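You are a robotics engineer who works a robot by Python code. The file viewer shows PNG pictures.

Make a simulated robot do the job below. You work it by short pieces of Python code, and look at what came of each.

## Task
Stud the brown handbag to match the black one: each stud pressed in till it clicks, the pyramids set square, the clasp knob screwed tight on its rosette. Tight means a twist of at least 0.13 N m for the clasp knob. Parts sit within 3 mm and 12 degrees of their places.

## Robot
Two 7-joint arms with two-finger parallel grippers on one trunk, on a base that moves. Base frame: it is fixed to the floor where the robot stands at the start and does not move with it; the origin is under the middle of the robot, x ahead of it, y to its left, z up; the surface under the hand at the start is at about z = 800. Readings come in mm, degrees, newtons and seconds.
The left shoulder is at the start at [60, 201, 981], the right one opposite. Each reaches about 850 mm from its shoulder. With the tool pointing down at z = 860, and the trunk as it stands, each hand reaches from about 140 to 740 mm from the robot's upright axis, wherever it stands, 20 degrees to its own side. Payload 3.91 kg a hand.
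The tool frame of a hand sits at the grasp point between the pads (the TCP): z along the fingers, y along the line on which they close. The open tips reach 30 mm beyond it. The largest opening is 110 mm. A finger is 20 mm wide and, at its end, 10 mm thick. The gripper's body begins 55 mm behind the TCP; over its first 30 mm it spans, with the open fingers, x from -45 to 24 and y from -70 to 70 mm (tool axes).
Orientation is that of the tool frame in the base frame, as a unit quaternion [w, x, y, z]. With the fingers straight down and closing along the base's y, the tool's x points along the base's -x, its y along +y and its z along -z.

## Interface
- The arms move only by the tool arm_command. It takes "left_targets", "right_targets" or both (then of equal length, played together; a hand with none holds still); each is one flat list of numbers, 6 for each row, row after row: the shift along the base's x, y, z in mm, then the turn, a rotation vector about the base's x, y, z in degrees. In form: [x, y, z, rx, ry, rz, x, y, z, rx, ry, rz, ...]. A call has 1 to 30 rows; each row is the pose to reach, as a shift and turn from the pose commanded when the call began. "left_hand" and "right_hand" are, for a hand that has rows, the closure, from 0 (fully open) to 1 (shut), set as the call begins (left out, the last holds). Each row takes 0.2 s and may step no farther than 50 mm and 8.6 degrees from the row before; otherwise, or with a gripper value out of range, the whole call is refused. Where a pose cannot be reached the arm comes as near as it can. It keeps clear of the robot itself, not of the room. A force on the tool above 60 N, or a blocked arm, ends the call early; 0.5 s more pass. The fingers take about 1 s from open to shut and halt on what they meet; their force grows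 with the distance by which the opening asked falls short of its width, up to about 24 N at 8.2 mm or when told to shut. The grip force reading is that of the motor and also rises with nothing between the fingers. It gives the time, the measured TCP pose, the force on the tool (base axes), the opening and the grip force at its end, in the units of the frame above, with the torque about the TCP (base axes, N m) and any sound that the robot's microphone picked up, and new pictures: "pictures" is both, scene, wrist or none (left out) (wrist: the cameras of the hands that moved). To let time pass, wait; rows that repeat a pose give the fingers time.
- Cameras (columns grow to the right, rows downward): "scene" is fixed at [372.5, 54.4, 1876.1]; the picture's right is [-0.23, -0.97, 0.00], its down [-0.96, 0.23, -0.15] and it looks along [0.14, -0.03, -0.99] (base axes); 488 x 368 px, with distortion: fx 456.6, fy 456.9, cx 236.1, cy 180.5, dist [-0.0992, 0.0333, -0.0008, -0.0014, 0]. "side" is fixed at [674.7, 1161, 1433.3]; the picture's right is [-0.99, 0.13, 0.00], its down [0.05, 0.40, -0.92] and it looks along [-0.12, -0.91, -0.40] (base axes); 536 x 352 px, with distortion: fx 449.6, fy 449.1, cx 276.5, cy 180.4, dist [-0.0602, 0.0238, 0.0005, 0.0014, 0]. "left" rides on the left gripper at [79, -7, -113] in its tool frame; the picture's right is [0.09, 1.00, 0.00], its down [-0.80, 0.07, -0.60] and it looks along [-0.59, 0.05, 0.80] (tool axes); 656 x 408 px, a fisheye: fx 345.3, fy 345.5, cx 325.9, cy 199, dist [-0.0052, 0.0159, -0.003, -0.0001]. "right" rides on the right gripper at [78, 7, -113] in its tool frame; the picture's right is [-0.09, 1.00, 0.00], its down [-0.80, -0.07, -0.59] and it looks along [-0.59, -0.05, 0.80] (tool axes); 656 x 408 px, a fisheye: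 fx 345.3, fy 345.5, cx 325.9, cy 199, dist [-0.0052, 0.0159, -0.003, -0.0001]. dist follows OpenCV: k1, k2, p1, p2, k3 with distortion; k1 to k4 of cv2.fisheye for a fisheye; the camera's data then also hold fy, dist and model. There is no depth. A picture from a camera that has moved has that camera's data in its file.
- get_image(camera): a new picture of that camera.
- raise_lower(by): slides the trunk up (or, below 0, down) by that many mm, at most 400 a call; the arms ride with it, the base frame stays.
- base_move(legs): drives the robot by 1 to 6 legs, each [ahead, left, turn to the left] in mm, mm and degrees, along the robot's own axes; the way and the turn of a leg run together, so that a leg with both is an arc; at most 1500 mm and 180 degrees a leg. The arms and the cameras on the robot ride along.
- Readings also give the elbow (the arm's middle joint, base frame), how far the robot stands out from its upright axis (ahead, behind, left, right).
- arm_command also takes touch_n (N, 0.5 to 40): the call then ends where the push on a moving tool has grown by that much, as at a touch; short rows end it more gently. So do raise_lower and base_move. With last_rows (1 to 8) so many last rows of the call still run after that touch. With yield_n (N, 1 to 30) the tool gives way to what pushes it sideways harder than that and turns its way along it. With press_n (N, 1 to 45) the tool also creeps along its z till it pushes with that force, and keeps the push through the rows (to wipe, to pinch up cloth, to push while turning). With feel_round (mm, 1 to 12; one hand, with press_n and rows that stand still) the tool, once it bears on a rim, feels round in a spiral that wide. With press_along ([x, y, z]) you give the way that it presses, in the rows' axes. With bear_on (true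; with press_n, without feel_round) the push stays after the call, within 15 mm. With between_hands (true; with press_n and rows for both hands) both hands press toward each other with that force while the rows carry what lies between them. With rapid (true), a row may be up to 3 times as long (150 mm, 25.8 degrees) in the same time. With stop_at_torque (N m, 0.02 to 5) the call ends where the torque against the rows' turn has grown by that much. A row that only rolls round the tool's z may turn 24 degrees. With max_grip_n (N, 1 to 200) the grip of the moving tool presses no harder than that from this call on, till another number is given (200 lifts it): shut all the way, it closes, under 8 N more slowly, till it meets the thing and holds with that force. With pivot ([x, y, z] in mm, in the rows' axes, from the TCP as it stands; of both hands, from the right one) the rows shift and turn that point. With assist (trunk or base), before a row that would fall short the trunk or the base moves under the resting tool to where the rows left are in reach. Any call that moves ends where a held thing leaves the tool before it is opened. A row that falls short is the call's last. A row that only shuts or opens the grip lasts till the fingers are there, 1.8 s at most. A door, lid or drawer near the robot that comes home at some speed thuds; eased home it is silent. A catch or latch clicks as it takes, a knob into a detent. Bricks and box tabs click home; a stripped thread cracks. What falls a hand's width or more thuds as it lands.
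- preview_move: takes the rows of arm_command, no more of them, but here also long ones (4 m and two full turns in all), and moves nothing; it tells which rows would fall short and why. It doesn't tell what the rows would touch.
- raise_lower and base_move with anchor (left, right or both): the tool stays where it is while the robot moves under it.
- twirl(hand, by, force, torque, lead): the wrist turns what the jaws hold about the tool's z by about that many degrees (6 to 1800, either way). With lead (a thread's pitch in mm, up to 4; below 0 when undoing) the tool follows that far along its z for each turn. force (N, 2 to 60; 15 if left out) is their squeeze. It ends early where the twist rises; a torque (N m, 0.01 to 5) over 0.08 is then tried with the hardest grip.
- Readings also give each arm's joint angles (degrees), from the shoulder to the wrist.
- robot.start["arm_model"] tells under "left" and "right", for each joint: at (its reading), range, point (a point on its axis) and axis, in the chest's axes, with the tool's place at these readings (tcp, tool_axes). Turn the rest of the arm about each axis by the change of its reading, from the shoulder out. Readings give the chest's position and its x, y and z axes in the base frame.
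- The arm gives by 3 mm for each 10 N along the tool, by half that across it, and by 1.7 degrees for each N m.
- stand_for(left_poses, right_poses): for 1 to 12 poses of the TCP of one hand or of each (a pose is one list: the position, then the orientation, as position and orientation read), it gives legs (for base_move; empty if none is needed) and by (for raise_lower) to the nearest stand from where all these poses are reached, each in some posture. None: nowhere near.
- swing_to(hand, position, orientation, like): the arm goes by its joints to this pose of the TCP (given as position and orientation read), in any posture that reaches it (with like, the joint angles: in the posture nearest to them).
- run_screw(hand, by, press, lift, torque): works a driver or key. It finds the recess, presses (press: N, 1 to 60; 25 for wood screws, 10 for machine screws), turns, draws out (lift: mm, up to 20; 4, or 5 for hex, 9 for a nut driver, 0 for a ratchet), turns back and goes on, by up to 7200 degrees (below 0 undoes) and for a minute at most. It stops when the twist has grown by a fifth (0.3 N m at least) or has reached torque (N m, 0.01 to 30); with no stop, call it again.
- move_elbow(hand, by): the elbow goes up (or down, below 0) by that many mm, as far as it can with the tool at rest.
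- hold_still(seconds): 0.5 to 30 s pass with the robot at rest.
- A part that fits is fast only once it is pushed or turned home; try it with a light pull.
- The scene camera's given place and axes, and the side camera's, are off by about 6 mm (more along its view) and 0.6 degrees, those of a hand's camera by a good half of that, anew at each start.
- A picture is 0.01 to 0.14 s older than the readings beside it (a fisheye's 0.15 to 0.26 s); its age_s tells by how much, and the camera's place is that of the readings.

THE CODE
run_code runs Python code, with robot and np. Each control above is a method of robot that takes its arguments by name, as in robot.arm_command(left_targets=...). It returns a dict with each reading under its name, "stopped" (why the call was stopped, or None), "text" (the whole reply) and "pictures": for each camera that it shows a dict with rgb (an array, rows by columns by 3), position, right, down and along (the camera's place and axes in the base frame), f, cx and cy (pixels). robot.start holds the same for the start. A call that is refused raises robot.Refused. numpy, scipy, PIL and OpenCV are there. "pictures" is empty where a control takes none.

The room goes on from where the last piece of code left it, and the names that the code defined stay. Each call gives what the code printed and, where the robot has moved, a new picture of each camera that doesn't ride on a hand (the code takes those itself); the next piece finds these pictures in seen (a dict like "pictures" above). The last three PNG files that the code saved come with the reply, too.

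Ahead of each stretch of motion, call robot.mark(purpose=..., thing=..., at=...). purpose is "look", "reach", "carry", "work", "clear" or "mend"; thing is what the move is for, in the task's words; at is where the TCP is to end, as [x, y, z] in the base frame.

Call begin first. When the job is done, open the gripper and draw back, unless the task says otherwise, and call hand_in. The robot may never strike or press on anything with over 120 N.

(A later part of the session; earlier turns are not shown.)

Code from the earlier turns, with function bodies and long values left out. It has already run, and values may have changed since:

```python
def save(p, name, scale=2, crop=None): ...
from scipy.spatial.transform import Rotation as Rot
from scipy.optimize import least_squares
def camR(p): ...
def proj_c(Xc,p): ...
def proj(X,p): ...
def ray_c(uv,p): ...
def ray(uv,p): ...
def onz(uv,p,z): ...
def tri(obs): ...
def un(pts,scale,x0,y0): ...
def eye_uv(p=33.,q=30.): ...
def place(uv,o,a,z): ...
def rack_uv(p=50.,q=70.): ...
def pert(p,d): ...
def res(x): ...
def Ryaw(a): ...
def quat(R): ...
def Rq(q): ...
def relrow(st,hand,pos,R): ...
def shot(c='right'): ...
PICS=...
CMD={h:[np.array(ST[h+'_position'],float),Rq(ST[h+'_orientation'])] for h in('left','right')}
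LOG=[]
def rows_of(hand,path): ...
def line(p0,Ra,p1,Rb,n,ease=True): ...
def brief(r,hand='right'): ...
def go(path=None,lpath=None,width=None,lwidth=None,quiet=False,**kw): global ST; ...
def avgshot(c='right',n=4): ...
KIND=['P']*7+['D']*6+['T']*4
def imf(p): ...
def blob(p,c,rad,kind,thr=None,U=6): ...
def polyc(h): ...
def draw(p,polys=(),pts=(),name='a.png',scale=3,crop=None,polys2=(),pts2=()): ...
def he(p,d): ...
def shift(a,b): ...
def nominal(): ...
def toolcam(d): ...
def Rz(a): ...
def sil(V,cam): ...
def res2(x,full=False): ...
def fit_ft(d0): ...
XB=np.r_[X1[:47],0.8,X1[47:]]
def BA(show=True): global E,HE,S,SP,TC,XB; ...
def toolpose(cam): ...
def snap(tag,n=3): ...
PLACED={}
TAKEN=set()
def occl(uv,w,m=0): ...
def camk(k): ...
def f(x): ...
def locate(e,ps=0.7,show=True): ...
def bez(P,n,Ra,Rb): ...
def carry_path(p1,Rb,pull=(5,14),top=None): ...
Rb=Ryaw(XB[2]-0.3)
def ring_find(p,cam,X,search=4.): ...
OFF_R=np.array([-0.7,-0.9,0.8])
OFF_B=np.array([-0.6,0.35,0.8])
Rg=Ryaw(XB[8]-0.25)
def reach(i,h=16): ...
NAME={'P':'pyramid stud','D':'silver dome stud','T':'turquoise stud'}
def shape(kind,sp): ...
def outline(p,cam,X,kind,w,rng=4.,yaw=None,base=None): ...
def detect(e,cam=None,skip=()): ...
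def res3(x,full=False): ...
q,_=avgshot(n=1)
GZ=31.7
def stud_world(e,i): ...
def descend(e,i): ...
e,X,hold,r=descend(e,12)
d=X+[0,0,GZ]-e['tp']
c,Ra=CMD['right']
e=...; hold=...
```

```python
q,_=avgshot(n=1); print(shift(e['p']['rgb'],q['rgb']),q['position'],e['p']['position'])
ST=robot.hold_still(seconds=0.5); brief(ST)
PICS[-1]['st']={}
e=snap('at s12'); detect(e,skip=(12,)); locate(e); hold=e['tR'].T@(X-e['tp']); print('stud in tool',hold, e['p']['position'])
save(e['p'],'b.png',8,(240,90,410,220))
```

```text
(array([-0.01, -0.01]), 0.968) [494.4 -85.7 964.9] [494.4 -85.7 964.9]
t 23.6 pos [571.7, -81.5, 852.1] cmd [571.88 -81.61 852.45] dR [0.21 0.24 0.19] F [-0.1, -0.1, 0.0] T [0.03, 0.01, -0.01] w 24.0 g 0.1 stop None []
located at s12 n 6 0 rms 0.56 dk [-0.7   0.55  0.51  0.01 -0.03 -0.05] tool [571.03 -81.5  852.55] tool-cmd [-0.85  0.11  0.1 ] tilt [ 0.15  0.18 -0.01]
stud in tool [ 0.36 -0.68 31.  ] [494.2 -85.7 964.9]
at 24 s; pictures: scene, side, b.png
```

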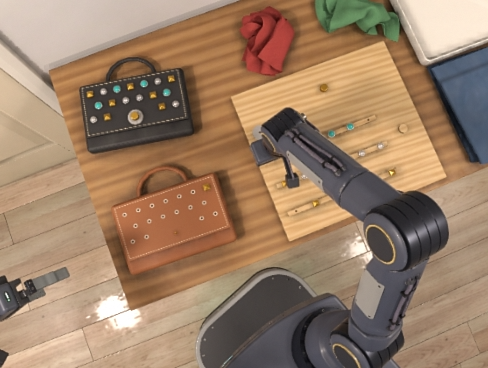

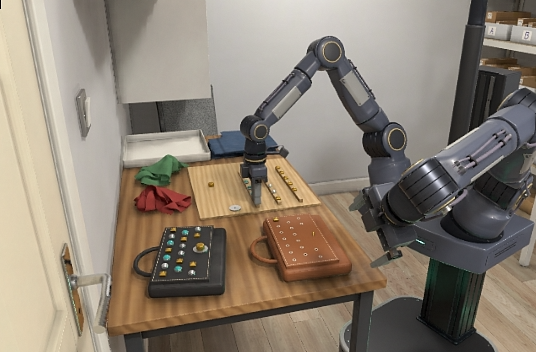

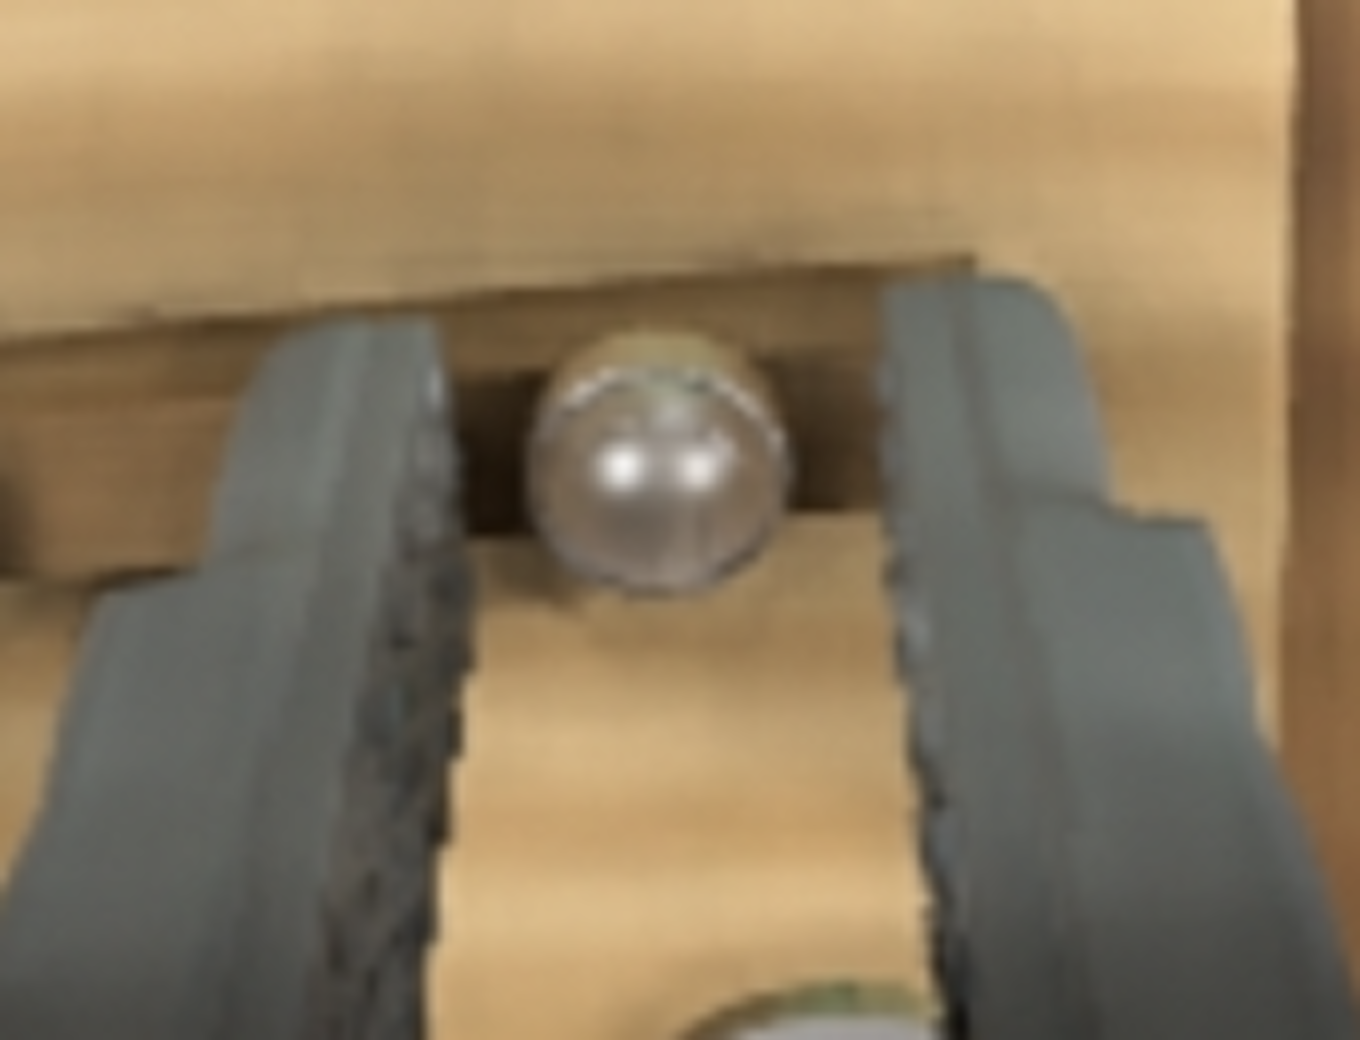

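```python
d=X+[0,0,GZ]-e['tp']; c,Ra=CMD['right']
r=go([(c+d,Ra)])
def grip(i,X):
    r=go([tuple(CMD['right'])],width=0)
    e=snap('gripped s%d'%i); detect(e,skip=(i,)); locate(e); hold=e['tR'].T@(X-e['tp']); print('stud in tool',hold)
    return e,hold
def ease_end(path,up=(3,0.3,0,0)):
    p,R=path[-1]; p=p-[0,0,up[0]]
    return path+[(p+[0,0,z],R) for z in up[1:]]
def carry(i,j,hold):
    robot.mark(purpose='carry',thing=NAME[KIND[i]],at=list(map(float,E[j]+[0,0,31])))
    tgt=E[j]+[0,0,26]-Rb@(hold*[1,0,1])-OFF_B
    r=go(ease_end(carry_path(tgt+[0,0,3],Rb))); TAKEN.add(i)
    e=snap('hover e%d'%j); detect(e); locate(e); return e
g,hold=grip(12,X)
OFF_B=np.array([-0.6,0.35,0.8])+[0,0,(g['tp']-g['cmd'][0])[2]-0.8]
e=carry(12,1,hold)
save(np.hstack([g['p']['rgb'][100:190,280:365],e['p']['rgb'][100:190,280:365]]),'b.png',8)
draw(e['p'],list(e['st'].values()),list(e['ey'].values()),'a.png',2,(0,0,656,290))
```

```text
t 24.3 pos [571.2, -81.7, 852.4] cmd [571.51 -82.26 853.15] dR [0.21 0.24 0.19] F [-0.8, -0.2, 0.1] T [0.0, -0.02, -0.01] w 24.0 g 0.1 stop None ["right joints allow a turn about the tool's z of: [220.0, -210.0]"]
t 24.8 pos [571.6, -82.9, 852.9] cmd [571.51 -82.26 853.15] dR [0.21 0.24 0.19] F [-0.3, 0.1, 0.8] T [0.0, -0.02, -0.01] w 13.4 g 23.7 stop None ["right joints allow a turn about the tool's z of: [220.0, -210.0]"]
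located gripped s12 n 6 0 rms 0.46 dk [ 0.01 -0.43 -0.06  0.02 -0.03 -0.07] tool [570.89 -81.73 853.74] tool-cmd [-0.62  0.52  0.59] tilt [0.11 0.21 0.01]
stud in tool [ 0.18 -0.46 32.19]
t 27.3 pos [529.4, 122.0, 902.0] cmd [530.93 121.79 902.15] dR [-0.02  0.34  0.24] F [0.1, 0.7, -0.5] T [-0.02, -0.03, 0.0] w 13.4 g 24.0 stop None ["right joints allow a turn about the tool's z of: [180.0, -240.0]"]
located hover e1 n 2 15 rms 1.25 dk [ 0.21 -0.34  0.04  0.01 -0.01  0.15] tool [529.81 123.23 902.2 ] tool-cmd [-1.12  1.44  0.06] tilt [-0.13  0.23  0.42]
at 27 s; pictures: scene, side, b.png, a.png
```

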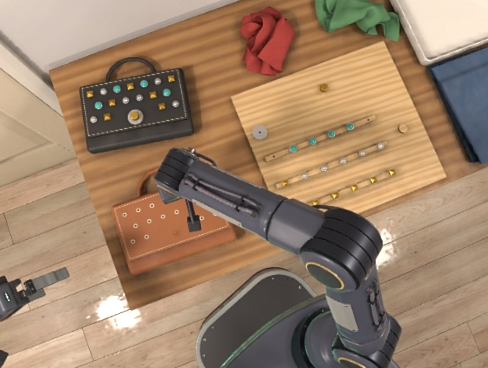

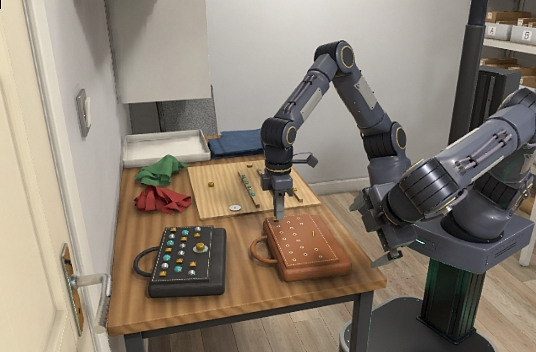

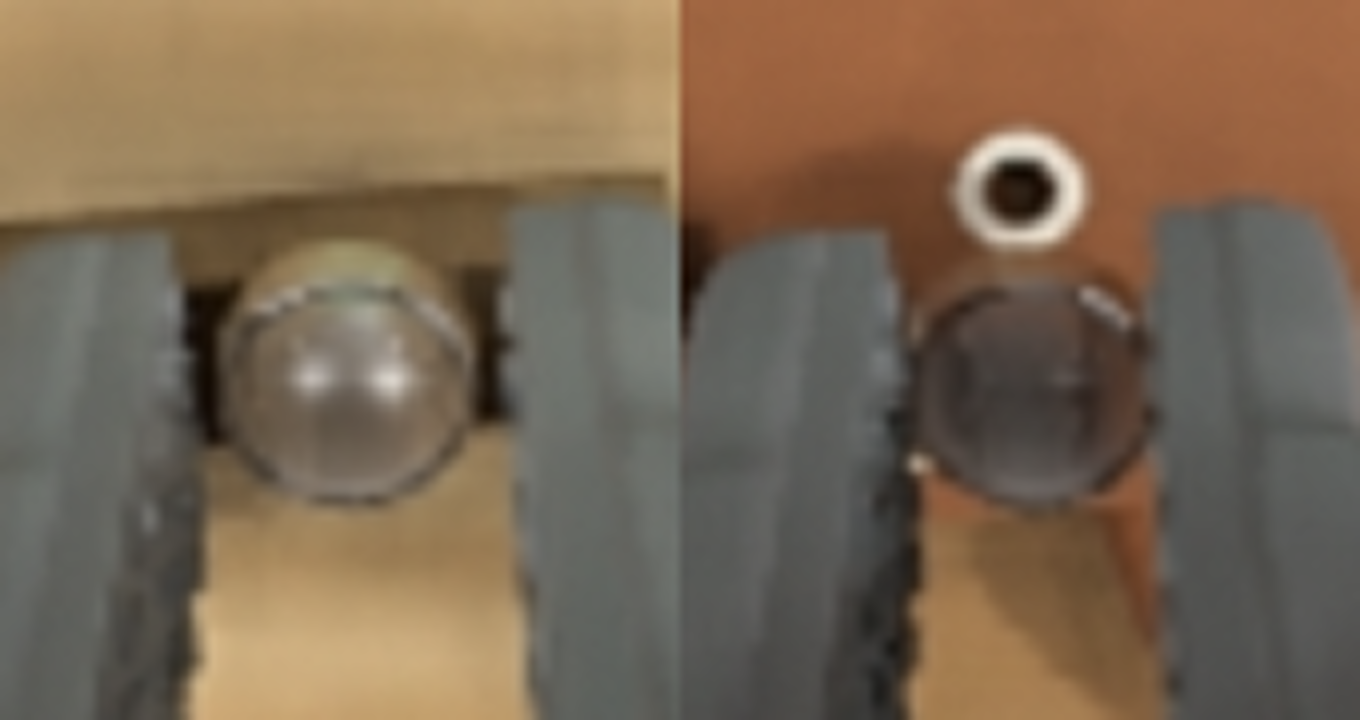

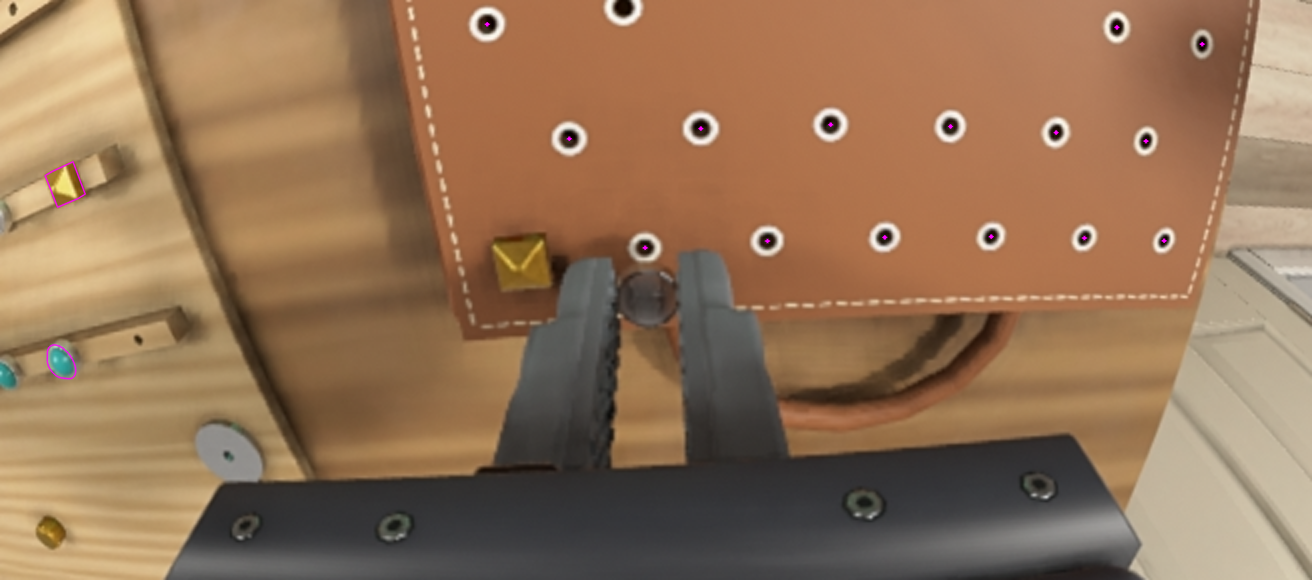

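```python
def locate_bag(e,show=True):
    """camera pose against the bag alone: its eyelets and the studs already set"""
    ms={j:polyc(h)[0] for j,h in e.get('ps',{}).items()}
    def f(dk):
        cam=he(pert(e['p'],dk),HE); rr=[dk/np.array([1.5,1.5,.6,.08,.08,.4])]
        for i,u in e['ey'].items(): rr.append((proj(E[i],cam)[0]-u)/.2)
        for j,c in ms.items(): rr.append((polyc(sil(shape(KIND[PLACED[j]],SP)@Rz(XB[2]).T+E[j],cam))[0]-c)/.7)
        return np.concatenate(rr)
    s=least_squares(f,np.zeros(6),loss='soft_l1',f_scale=1.5); cam=he(pert(e['p'],s.x),HE); e['cam']=cam; e['tp'],e['tR']=toolpose(cam)
    if show: print('on bag',e['tag'],'n',len(e['ey']),len(ms),'rms',np.sqrt((s.fun**2).mean()).round(2),'dk',s.x,'tool-cmd',e['tp']-e['cmd'][0],'tilt',np.degrees(Rot.from_matrix(e['tR']@e['cmd'][1].T).as_rotvec()))
    return e['tp'],e['tR']
def insert(e,j,hold):
    tp,tR=locate_bag(e); pin=tp+tR@(hold*[1,0,1]); eye=onz(e['ey'][j],e['cam'],E[j][2])[0]; d=eye-pin; print('eye-pin',d,'eye-model',eye-E[j])
    assert np.abs(d[:2]).max()<3 and 22<-d[2]<30
    c,Ra=CMD['right']; H=-d[2]; offz=tp[2]-c[2]
    gs=(21,16,11.5,7.5,4.5,2,0.3,-1,-2.2,-3.4,-4.6,-5.6)
    robot.mark(purpose='work',thing=NAME[KIND[CUR]],at=list(map(float,E[j]+[0,0,31])))
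    r=go([(c+[d[0],d[1],-(H-g)],Ra) for g in gs],touch_n=8)
    e2=snap('in e%d'%j); detect(e2); e2['ey'].pop(j,None); tp2,tR2=locate_bag(e2); b=tp2+tR2@(hold*[1,0,1])-E[j]; print('base from eyelet',b)
    if r['stopped']: CMD['right'][0][2]=tp2[2]-offz
    return e2,r,b,'snap' in r['text']
CUR=12
e2,r,b,ok=insert(e,1,hold); print(ok)
save(e2['p'],'b.png',6,(220,70,430,200))
```

```text
on bag hover e1 n 15 0 rms 0.2 dk [ 0.3  -0.47 -0.02  0.04 -0.    0.2 ] tool-cmd [-1.04  1.44 -0.01] tilt [-0.11  0.23  0.47]
eye-pin [  0.59  -1.02 -25.4 ] eye-model [0.02 0.01 0.  ]
t 30.2 pos [529.9, 122.7, 875.2] cmd [531.52 120.77 871.15] dR [-0.02  0.34  0.24] F [-0.4, 0.4, -0.3] T [0.02, 0.04, 0.01] w 13.8 g 24.0 stop stopped in row 12 (right hand): the force on the tool changed by as much as was asked; the commanded pose now lies on the row's line, as far along as the tool got ["right joints allow a turn about the tool's z of: [180.0, -240.0]", 'heard: snap', "stopped in row 12 (right hand): the force on the tool changed by as much as was asked; the commanded pose now lies on the row's line, as far along as the tool got"]
on bag in e1 n 14 0 rms 0.25 dk [ 0.62 -0.92 -0.2  -0.04  0.01  0.34] tool-cmd [-0.94  1.4   4.32] tilt [-0.05  0.3   0.53]
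base from eyelet [ 0.08 -0.   -1.27]
True
at 30 s; pictures: scene, side, b.png
```

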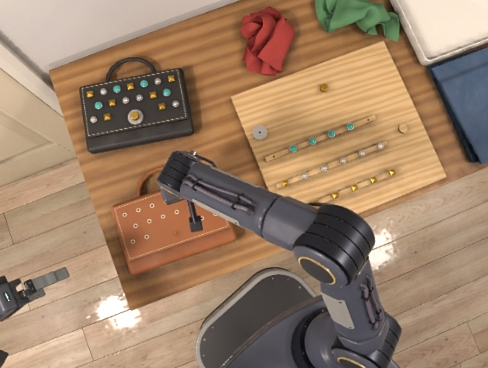

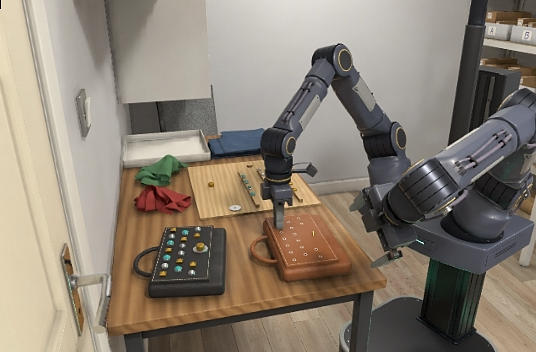

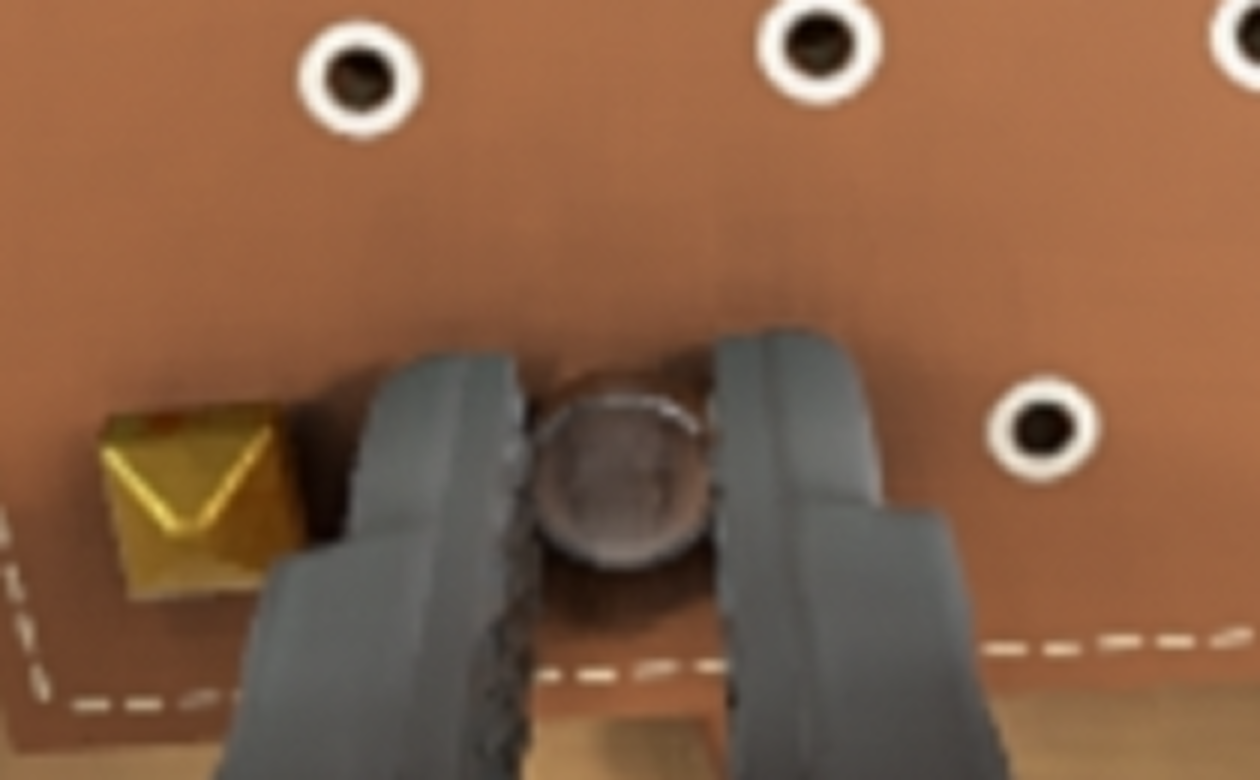

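```python
def detect_set(e):
    e['ps']={}; cam=e['cam']
    for j,i in PLACED.items():
        X=E[j]+[0,0,4]; c=proj(X,cam)[0]; rad=8*345/np.linalg.norm(X-cam['position'])
        if not occl(c,e['w'],rad*0.9) and rad<c[0]<656-rad and rad<c[1]:
            h,rms=outline(e['p'],cam,E[j],KIND[i],e['w'],yaw=XB[2],rng=3)
            if rms<0.7: e['ps'][j]=h
def release(i,j):
    robot.mark(purpose='clear',thing=NAME[KIND[i]],at=list(map(float,E[j]+[0,0,42])))
    r=go([tuple(CMD['right'])],width=24,quiet=True); PLACED[j]=i
    assert r['right_width']>22
def brief(r,hand='right'):
    extra=[l for l in r['text'].split('\n') if not l.startswith(('left','right','time','trunk','robot x','stands','chest'))]
    print('t',r['time'],'pos-cmd',np.array(r[hand+'_position'])-CMD[hand][0],'F',r[hand+'_wrist_force'],'w',r[hand+'_width'],'g',r[hand+'_finger_force'],[x[:70] for x in extra])
def reach(i,h=15):
    robot.mark(purpose='reach',thing=NAME[KIND[i]],at=list(map(float,S[i]+[0,0,32])))
    tgt=S[i]+[0,0,GZ+h+3]-OFF_R; p0,Ra=CMD['right']; a=p0+[0,0,10]
    path=[(a,Ra)]+bez([a,[a[0],a[1],925],[*(tgt[:2]+(p0[:2]-tgt[:2])*0.08),max(905,tgt[2]+35)],tgt],None,Ra,Rg)
    r=go(ease_end(path)); assert not r['stopped']
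    e=snap('hover s%d'%i); detect(e); locate(e); return e
def descend(e,i):
    assert i in e['st']
    X=stud_world(e,i); d=X+[0,0,GZ]-e['tp']; print('step',d,'own offset',X-S[i])
    assert np.abs(d[:2]).max()<2.5 and abs(d[2]+15)<2.5
    c,Ra=CMD['right']; H=-d[2]
    zs=list(np.linspace(0,H-1.5,4)[1:])+[H]
    r=go([(c+[d[0]*min(1,(k+1)/2),d[1]*min(1,(k+1)/2),-z],Ra) for k,z in enumerate(zs)],touch_n=3)
    assert not r['stopped']
    return X
def one(i,j,first_release=None):
    global CUR,OFF_R,OFF_B,e,g,e2,hold,X
    CUR=i; assert KIND[i]==WANT[j] and i not in TAKEN and j not in PLACED
    e=reach(i); OFF_R=0.3*OFF_R+0.7*(e['tp']-e['cmd'][0])
    X=descend(e,i)
    g,hold=grip(i,X); assert 12<ST['right_width']<17.5 and abs(hold[2]-GZ)<1.1
    e=carry(i,j,hold); assert 12<ST['right_width']<17.5
    locate_bag(e,False); detect_set(e)
    e2,r,b,ok=insert(e,j,hold); newB=e['tp']-e['cmd'][0]
    save(np.hstack([a['p']['rgb'][95:190,280:365] for a in(g,e,e2)]),'s%d.png'%j,4)
    assert ok and -2.2<b[2]<0.8, 'no snap'
    # both offsets move together when a stop re-bases the commanded pose
    OFF_B=newB; release(i,j)
WANT=list('PDTPTDP'+'TPDDPT'+'DPPD')
release(12,1)
OFF_R=np.array([-0.7,0.3,0.2]); OFF_B=np.array([-1.0,1.4,0.0])
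one(13,2)
```

```text
t 33.5 pos-cmd [-1.25  1.27 -0.55] F [0.3, -0.1, -0.2] w 23.6 g 0.1 []
located hover s13 n 6 0 rms 0.76 dk [-1.16 -0.43 -0.5   0.03  0.01 -0.16] tool [ 576.73 -132.05  868.77] tool-cmd [-1.52 -0.08  0.72] tilt [-0.2   0.15  0.16]
step [  0.66   0.43 -15.52] own offset [-0.16  0.05  0.  ]
t 34.5 pos-cmd [-1.01  0.04  1.07] F [-0.6, 0.1, -0.1] w 23.6 g 0.1 []
t 35.6 pos-cmd [-0.91 -0.06  0.77] F [-0.8, -0.5, -0.4] w 15.9 g 24.2 []
located gripped s13 n 5 0 rms 0.44 dk [ 0.17 -0.24  0.78 -0.01 -0.04 -0.02] tool [ 577.75 -132.14  853.27] tool-cmd [-1.16 -0.6   0.75] tilt [0.24 0.15 0.13]
stud in tool [ 0.22  0.42 31.73]
t 38.7 pos-cmd [-2.39  1.33  0.03] F [0.7, -1.4, -0.7] w 15.9 g 24.1 []
located hover e2 n 0 14 rms 0.55 dk [ 0.21  0.64  0.11 -0.   -0.03  0.23] tool [525.95 154.76 903.21] tool-cmd [-2.24  1.2   0.94] tilt [0.05 0.06 0.33]
on bag hover e2 n 14 1 rms 0.21 dk [ 0.23  0.63  0.12 -0.   -0.02  0.24] tool-cmd [-2.23  1.2   0.94] tilt [0.05 0.06 0.34]
eye-pin [  1.21   0.18 -26.94] eye-model [-0.05  0.    0.  ]
t 41.2 pos-cmd [-0.5   2.06  5.37] F [-0.9, 0.3, -0.3] w 15.9 g 23.7 ['heard: snap', 'stopped in row 10 (right hand): the force on the tool changed by as mu']
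on bag in e2 n 13 0 rms 0.27 dk [-1.67 -0.02 -0.01  0.03 -0.    0.17] tool-cmd [-2.81  1.16  5.97] tilt [-0.01  0.2   0.2 ]
base from eyelet [-0.71 -0.07 -0.57]
at 42 s; pictures: scene, side, s2.png
```

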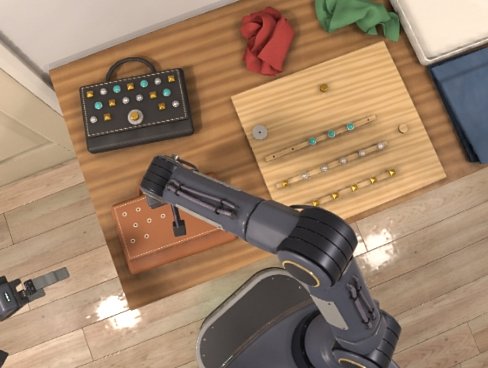

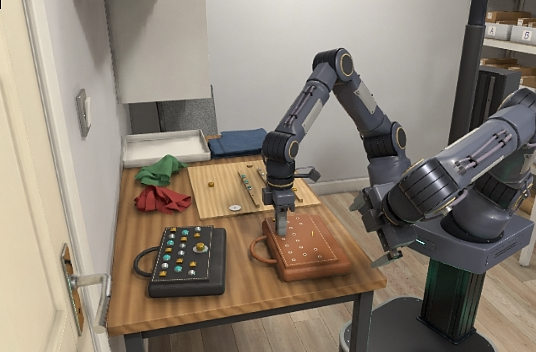

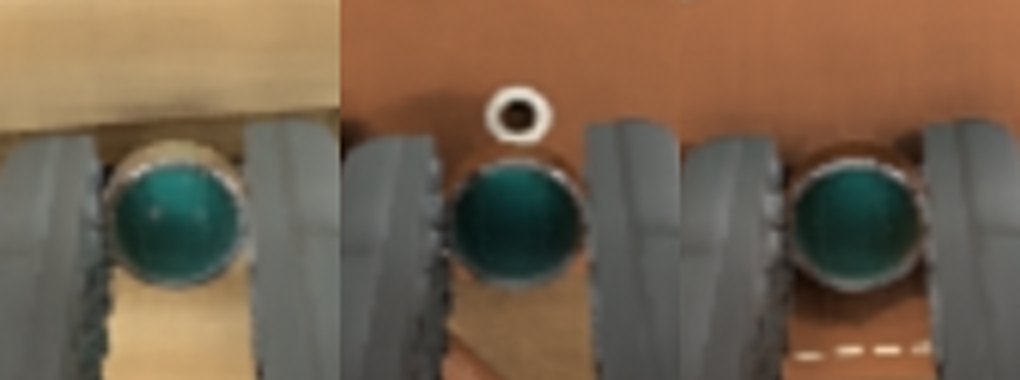

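```python
one(6,3); print('-----'); one(14,4)
```

```text
t 44.4 pos-cmd [-0.5   0.46  0.82] F [0.1, -0.5, -0.3] w 23.4 g 0.1 []
located hover s6 n 7 2 rms 1.06 dk [-0.24 -0.34  1.61  0.11 -0.02  0.23] tool [501.61 -91.79 870.79] tool-cmd [-1.19 -0.03  3.11] tilt [0.1  0.01 0.29]
step [ -0.37   0.23 -17.54] own offset [-0.29  0.17  0.  ]
Traceback (most recent call last):
  File "code31", line 2, in <module>
    one(6,3); print('-----'); one(14,4)
    ~~~^^^^^
  File "code30", line 35, in one
    X=descend(e,i)
  File "code30", line 25, in descend
    assert np.abs(d[:2]).max()<2.5 and abs(d[2]+15)<2.5
           ^^^^^^^^^^^^^^^^^^^^^^^^^^^^^^^^^^^^^^^^^^^^
AssertionError
at 44 s; pictures: scene, side
```

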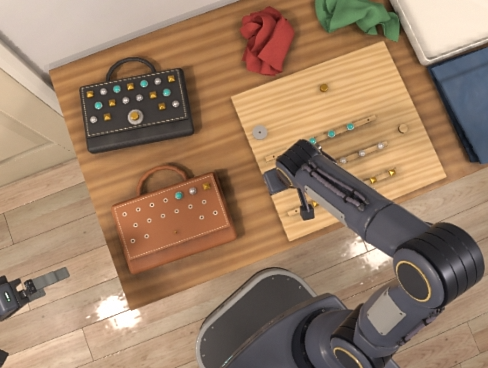

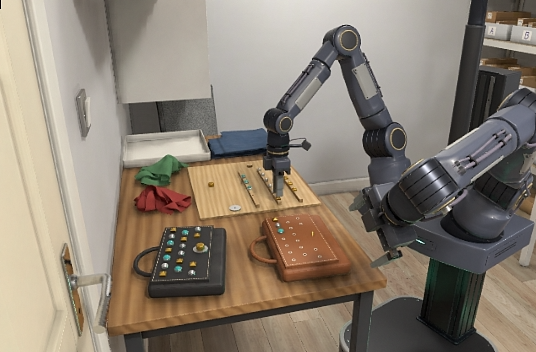

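```python
def locate(e,ps=0.7,show=True):
    ms={i:polyc(h)[0] for i,h in e['st'].items()}
    def f(dk):
        cam=he(pert(e['p'],dk),HE); rr=[dk/np.array([ps,ps,.6]+[.08]*3),[(toolpose(cam)[0][2]-e['pos'][2]-.2)/.7]]
        for i,c in ms.items(): rr.append((polyc(sil(shape(KIND[i],SP)@Rz(XB[8]).T+S[i],cam))[0]-c)/.4)
        return np.concatenate(rr)
    s=least_squares(f,np.zeros(6),loss='soft_l1',f_scale=1.5); cam=he(pert(e['p'],s.x),HE); e['cam']=cam; e['tp'],e['tR']=toolpose(cam)
    if show: print('on rack',e['tag'],'n',len(e['st']),'rms',np.sqrt((s.fun**2).mean()).round(2),'dk',s.x,'tool-cmd',e['tp']-e['cmd'][0],'tilt',np.degrees(Rot.from_matrix(e['tR']@e['cmd'][1].T).as_rotvec()))
    return e['tp'],e['tR']
locate(e)
draw(e['p'],list(e['st'].values()),list(e['ey'].values()),'a.png',3,(0,0,656,290),polys2=[sil(shape(KIND[i],SP)@Rz(XB[8]).T+S[i],e['cam']) for i in e['st']],pts2=list(proj(E,e['cam'])))
```

```text
on rack hover s6 n 7 rms 0.63 dk [ 0.51 -0.03  0.81 -0.02 -0.01 -0.  ] tool-cmd [-0.44 -0.27  2.28] tilt [-0.03  0.02  0.06]
at 44 s; pictures: a.png
```

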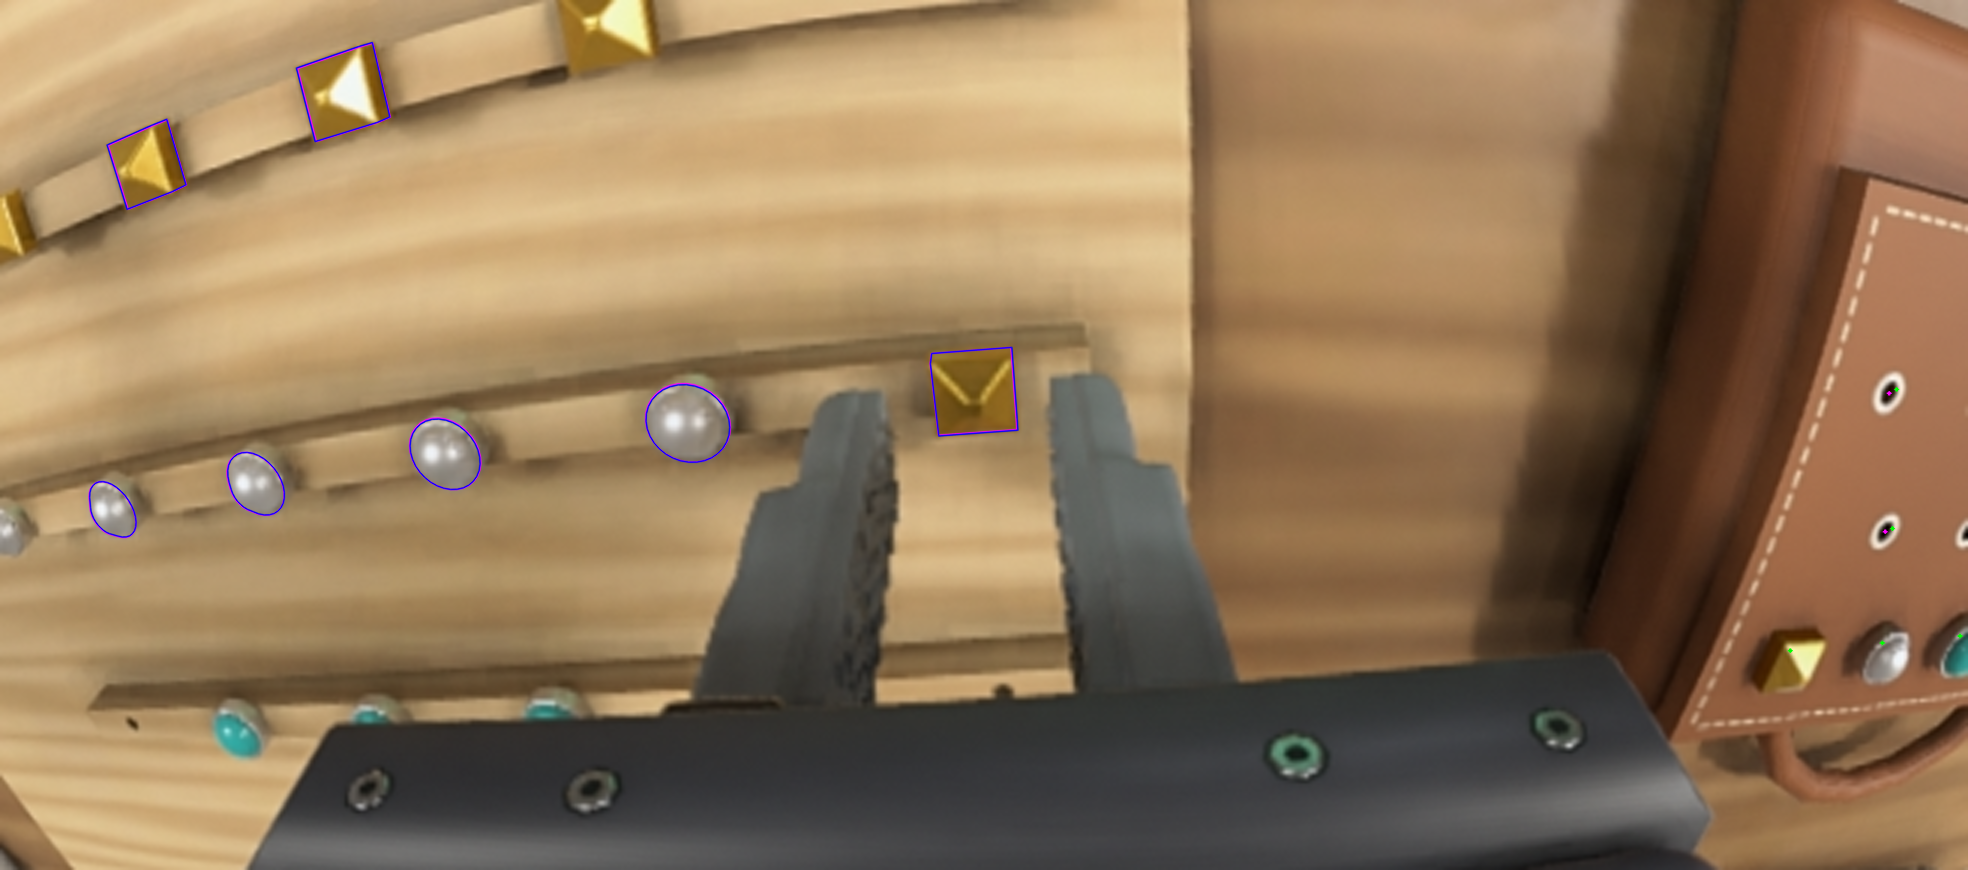

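```python
def descend(e,i):
    assert i in e['st']
    X=stud_world(e,i); d=X+[0,0,GZ]-e['tp']; print('step',d,'own offset',X-S[i])
    assert np.abs(d[:2]).max()<2.5 and abs(d[2]+15)<3
    c,Ra=CMD['right']; H=-d[2]
    zs=list(np.linspace(0,H-1.5,4)[1:])+[H]
    r=go([(c+[d[0]*min(1,(k+1)/2),d[1]*min(1,(k+1)/2),-z],Ra) for k,z in enumerate(zs)],touch_n=3)
    assert not r['stopped']
    return X
def one(i,j,hov=None):
    global CUR,OFF_R,OFF_B,e,g,e2,hold,X,E
    CUR=i; assert KIND[i]==WANT[j] and i not in TAKEN and j not in PLACED
    e=hov or reach(i); newR=e['tp']-e['cmd'][0]; OFF_B=OFF_B+[0,0,0.7*(newR[2]-OFF_B[2])]; OFF_R=newR
    X=descend(e,i)
    g,hold=grip(i,X); assert 12<ST['right_width']<17.5 and abs(hold[2]-GZ)<1.2
    e=carry(i,j,hold); assert 12<ST['right_width']<17.5
    locate_bag(e,False); detect_set(e)
    e2,r,b,ok=insert(e,j,hold); newB=e['tp']-e['cmd'][0]
    save(np.hstack([a['p']['rgb'][95:190,280:365] for a in(g,e,e2)]),'s%d.png'%j,4)
    assert ok and -2.2<b[2]<0.9, 'no snap'
    sh=np.mean([a['tp']-toolpose(he(a['p'],HE))[0] for a in(e,e2)]+[a['tp']-a['pos'] for a in(e,e2)],0)*[.7,.7,0]
    E=E-sh; OFF_B=newB-sh; print('bag shift',-sh)
    release(i,j)
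def carry(i,j,hold):
    robot.mark(purpose='carry',thing=NAME[KIND[i]],at=list(map(float,E[j]+[0,0,31])))
    tgt=E[j]+[0,0,26]-Rb@(hold*[1,0,1])-OFF_B
    r=go(ease_end(carry_path(tgt+[0,0,3],Rb))); TAKEN.add(i); assert not r['stopped']
    e=snap('hover e%d'%j); detect(e); return e
one(6,3,e); print('-----'); one(14,4)
```

```text
step [ -0.87   0.23 -16.72] own offset [-0.04 -0.08  0.  ]
t 45.7 pos-cmd [-0.83  0.74  1.63] F [-0.9, 0.3, 0.4] w 23.4 g 0.0 []
t 46.4 pos-cmd [-1.33  0.24  1.93] F [0.6, -0.1, 0.2] w 13.2 g 23.6 []
on rack gripped s6 n 6 rms 0.8 dk [-0.4   1.42 -1.24  0.08  0.05  0.01] tool-cmd [-1.23  0.25  2.22] tilt [0.05 0.04 0.03]
stud in tool [-0.73 -0.65 31.64]
t 50.0 pos-cmd [ 0.23 -0.3   1.  ] F [-0.5, 0.4, -0.6] w 13.2 g 24.0 []
on bag hover e3 n 12 2 rms 0.34 dk [-2.67  0.48 -0.04  0.02  0.01  0.1 ] tool-cmd [-2.45  0.38  1.25] tilt [-0.24  0.29  0.3 ]
eye-pin [  0.38   0.96 -25.36] eye-model [-0.    0.01  0.  ]
t 52.8 pos-cmd [-0.75  0.24  5.76] F [-1.1, -0.1, -0.4] w 13.2 g 24.4 ['heard: snap', 'stopped in row 12 (right hand): the force on the tool changed by as mu']
on bag in e3 n 11 0 rms 0.36 dk [-2.4   0.89  0.23 -0.02  0.01  0.12] tool-cmd [-2.56  0.32  6.38] tilt [-0.21  0.44  0.32]
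base from eyelet [-0.2  -0.03 -0.47]
bag shift [ 1.68 -0.42 -0.  ]
-----
t 57.3 pos-cmd [-0.44  0.71 -0.47] F [0.5, -0.1, -0.5] w 24.0 g 0.1 []
on rack hover s14 n 5 rms 0.75 dk [ 0.66 -1.22  0.14 -0.   -0.03 -0.08] tool-cmd [-1.35 -1.31  0.49] tilt [ 0.04 -0.02 -0.16]
step [  0.68   1.01 -13.2 ] own offset [-0.23 -0.03  0.  ]
t 58.6 pos-cmd [0.18 1.3  0.44] F [-0.6, 0.0, 0.4] w 24.0 g 0.0 []
t 59.4 pos-cmd [-1.12 -0.7   0.34] F [0.2, -2.3, -0.3] w 15.4 g 23.8 []
on rack gripped s14 n 4 rms 0.63 dk [-0.4  -0.4  -0.05 -0.   -0.01 -0.06] tool-cmd [-1.03 -0.43  1.59] tilt [-0.07  0.05 -0.18]
stud in tool [ 0.4  -0.79 32.8 ]
t 63.8 pos-cmd [-2.43  0.55  2.37] F [-0.1, -0.5, -0.2] w 15.4 g 23.8 []
on bag hover e4 n 11 3 rms 0.23 dk [-0.97 -0.07 -0.14  0.02  0.01  0.09] tool-cmd [-2.2   0.15  1.82] tilt [0.11 0.28 0.06]
eye-pin [  1.56  -0.24 -27.11] eye-model [-0.03  0.02  0.  ]
t 66.4 pos-cmd [-0.59  0.29  6.87] F [-1.9, 0.6, -0.7] w 15.3 g 24.2 ['heard: snap', 'stopped in row 10 (right hand): the force on the tool changed by as mu']
on bag in e4 n 10 0 rms 0.36 dk [-1.83 -1.    0.38  0.    0.    0.33] tool-cmd [-2.55  0.26  6.96] tilt [0.   0.2  0.22]
base from eyelet [-0.33  0.07 -0.46]
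bag shift [0.8  0.16 0.  ]
at 67 s; pictures: scene, side, s3.png, s4.png
```

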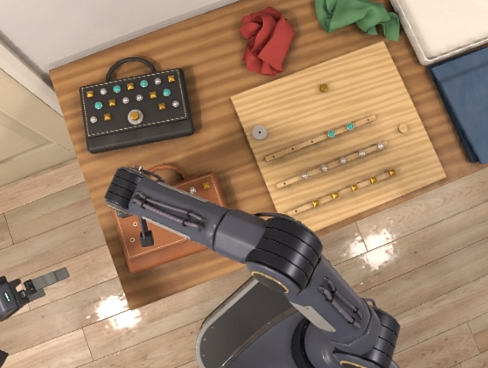

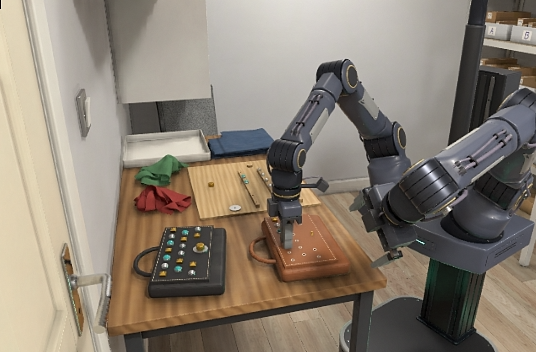

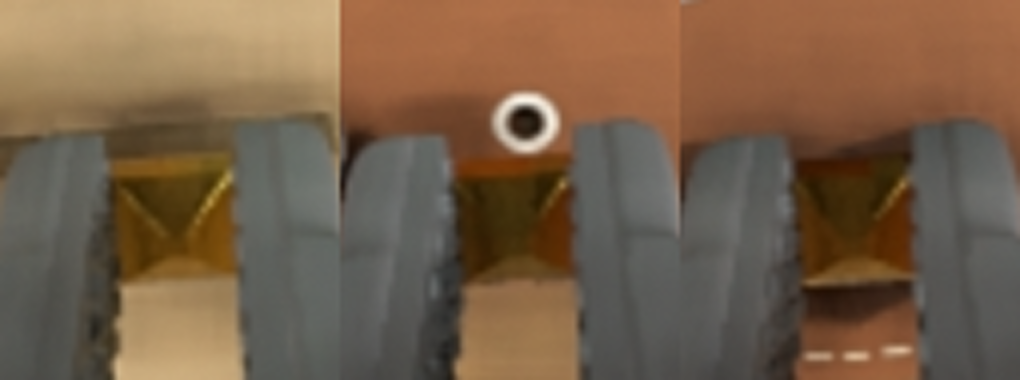

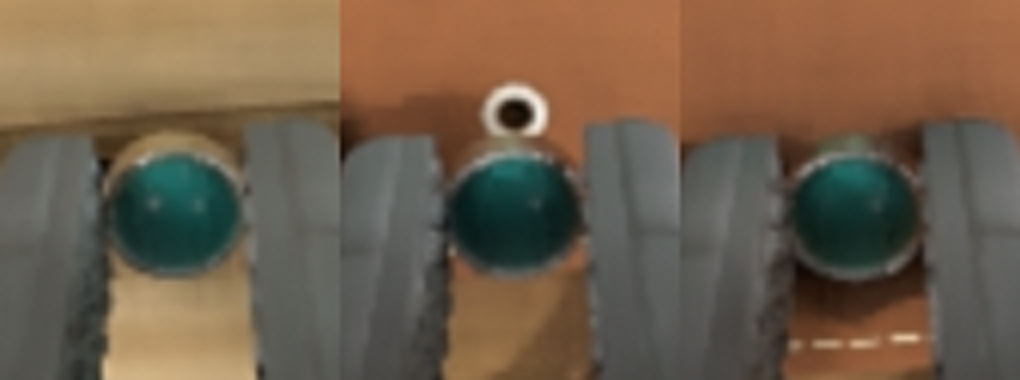

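```python
GZ=31.6
one(7,5); print('-----'); one(1,6)
```

```text
t 71.1 pos-cmd [0.16 0.13 2.24] F [-0.1, -0.3, -0.3] w 23.5 g 0.0 []
on rack hover s7 n 7 rms 0.6 dk [-0.18 -0.43  0.36 -0.01  0.02 -0.06] tool-cmd [-0.    0.04  3.32] tilt [-0.08  0.19  0.16]
step [ -1.58  -1.42 -17.83] own offset [-0.24 -0.08  0.  ]
t 72.3 pos-cmd [0.35 1.16 1.87] F [0.8, -0.6, 0.7] w 23.5 g 0.1 []
t 73.1 pos-cmd [-0.05  0.66  2.17] F [-1.0, 0.5, 0.2] w 13.6 g 23.9 []
on rack gripped s7 n 6 rms 0.43 dk [-0.52 -0.12 -0.3   0.05  0.04 -0.03] tool-cmd [-1.05  0.07  2.41] tilt [-0.09  0.33  0.18]
stud in tool [-1.21 -0.15 30.68]
t 77.3 pos-cmd [1.03 2.37 1.55] F [0.2, 0.0, -0.1] w 13.6 g 24.0 []
on bag hover e5 n 10 5 rms 0.47 dk [-2.77  0.37  0.58  0.    0.    0.48] tool-cmd [-2.92  2.76  1.9 ] tilt [-0.02  0.37  0.36]
eye-pin [  1.64  -2.47 -25.03] eye-model [-0.08 -0.01  0.  ]
t 79.3 pos-cmd [-1.61 -0.36 11.87] F [1.0, 0.2, 0.3] w 13.6 g 23.9 ['stopped in row 8 (right hand): the force on the tool changed by as muc']
on bag in e5 n 9 0 rms 0.34 dk [-1.31 -0.9  -0.16  0.04  0.    0.33] tool-cmd [-2.24  0.57 13.89] tilt [-0.05  0.45  0.33]
base from eyelet [ 0.56 -2.22  6.38]
Traceback (most recent call last):
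  File "code34", line 3, in <module>
    one(7,5); print('-----'); one(1,6)
    ~~~^^^^^
  File "code33", line 21, in one
    assert ok and -2.2<b[2]<0.9, 'no snap'
           ^^^^^^^^^^^^^^^^^^^^
AssertionError: no snap
at 79 s; pictures: scene, side, s5.png
```

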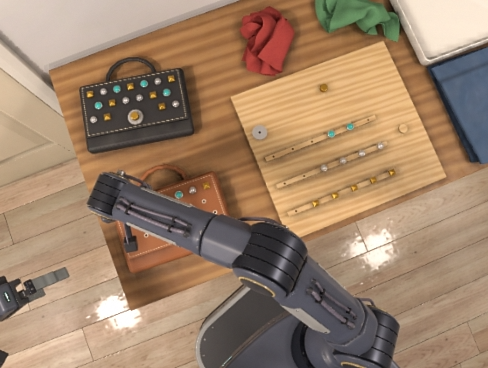

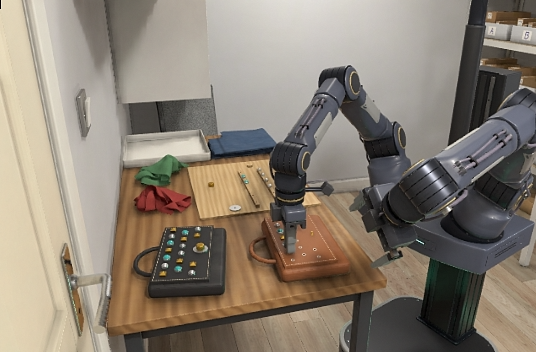

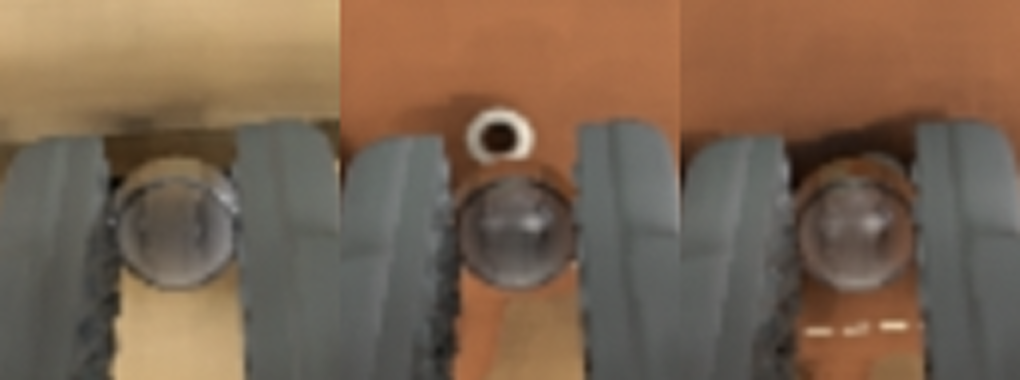

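```python
def press_in(e,j,hold,lift=0):
    tp,tR=e['tp'],e['tR']; d=E[j]+EOFF-(tp+tR@(hold*[1,0,1])); print('eye-pin',d)
    assert np.abs(d[:2]).max()<3
    c,Ra=CMD['right']; H=-d[2]; offz=tp[2]-c[2]
    path=[(c+[0,0,lift],Ra),(c+[d[0],d[1],lift],Ra)] if lift else [(c+[d[0],d[1],-0.8],Ra)]
    path+=[(c+[d[0],d[1],-(H-g_)],Ra) for g_ in(7,4.5,2,0.3,-1,-2.2,-3.4,-4.6,-5.8)]
    r=go(path,touch_n=8)
    e2=snap('in e%d'%j); detect(e2); e2['ey'].pop(j,None); locate_bag(e2,False); detect_set(e2); tp2,tR2=locate_bag(e2); b=tp2+tR2@(hold*[1,0,1])-E[j]; print('base from eyelet',b)
    if r['stopped']: CMD['right'][0][2]=tp2[2]-offz
    return e2,r,b,'snap' in r['text']
EOFF=np.zeros(3)
robot.mark(purpose='mend',thing='silver dome stud',at=list(map(float,E[5]+[0,0,31])))
e1=e2; e2,r,b,ok=press_in(e1,5,hold,lift=2); print(ok)
save(np.hstack([a['p']['rgb'][95:190,280:365] for a in(e,e1,e2)]),'a.png',5)
```

```text
eye-pin [-0.56  2.22 -6.38]
t 82.1 pos-cmd [-0.35  0.02  5.17] F [-1.5, -1.0, 0.6] w 13.6 g 23.5 ['heard: snap', 'stopped in row 11 (right hand): the force on the tool changed by as mu']
on bag in e5 n 9 4 rms 0.43 dk [-1.61  0.93  0.58 -0.01  0.01  0.46] tool-cmd [-2.5   0.48  7.63] tilt [0.09 0.3  0.43]
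base from eyelet [-0.18 -0.02 -0.07]
True
at 82 s; pictures: scene, side, a.png
```

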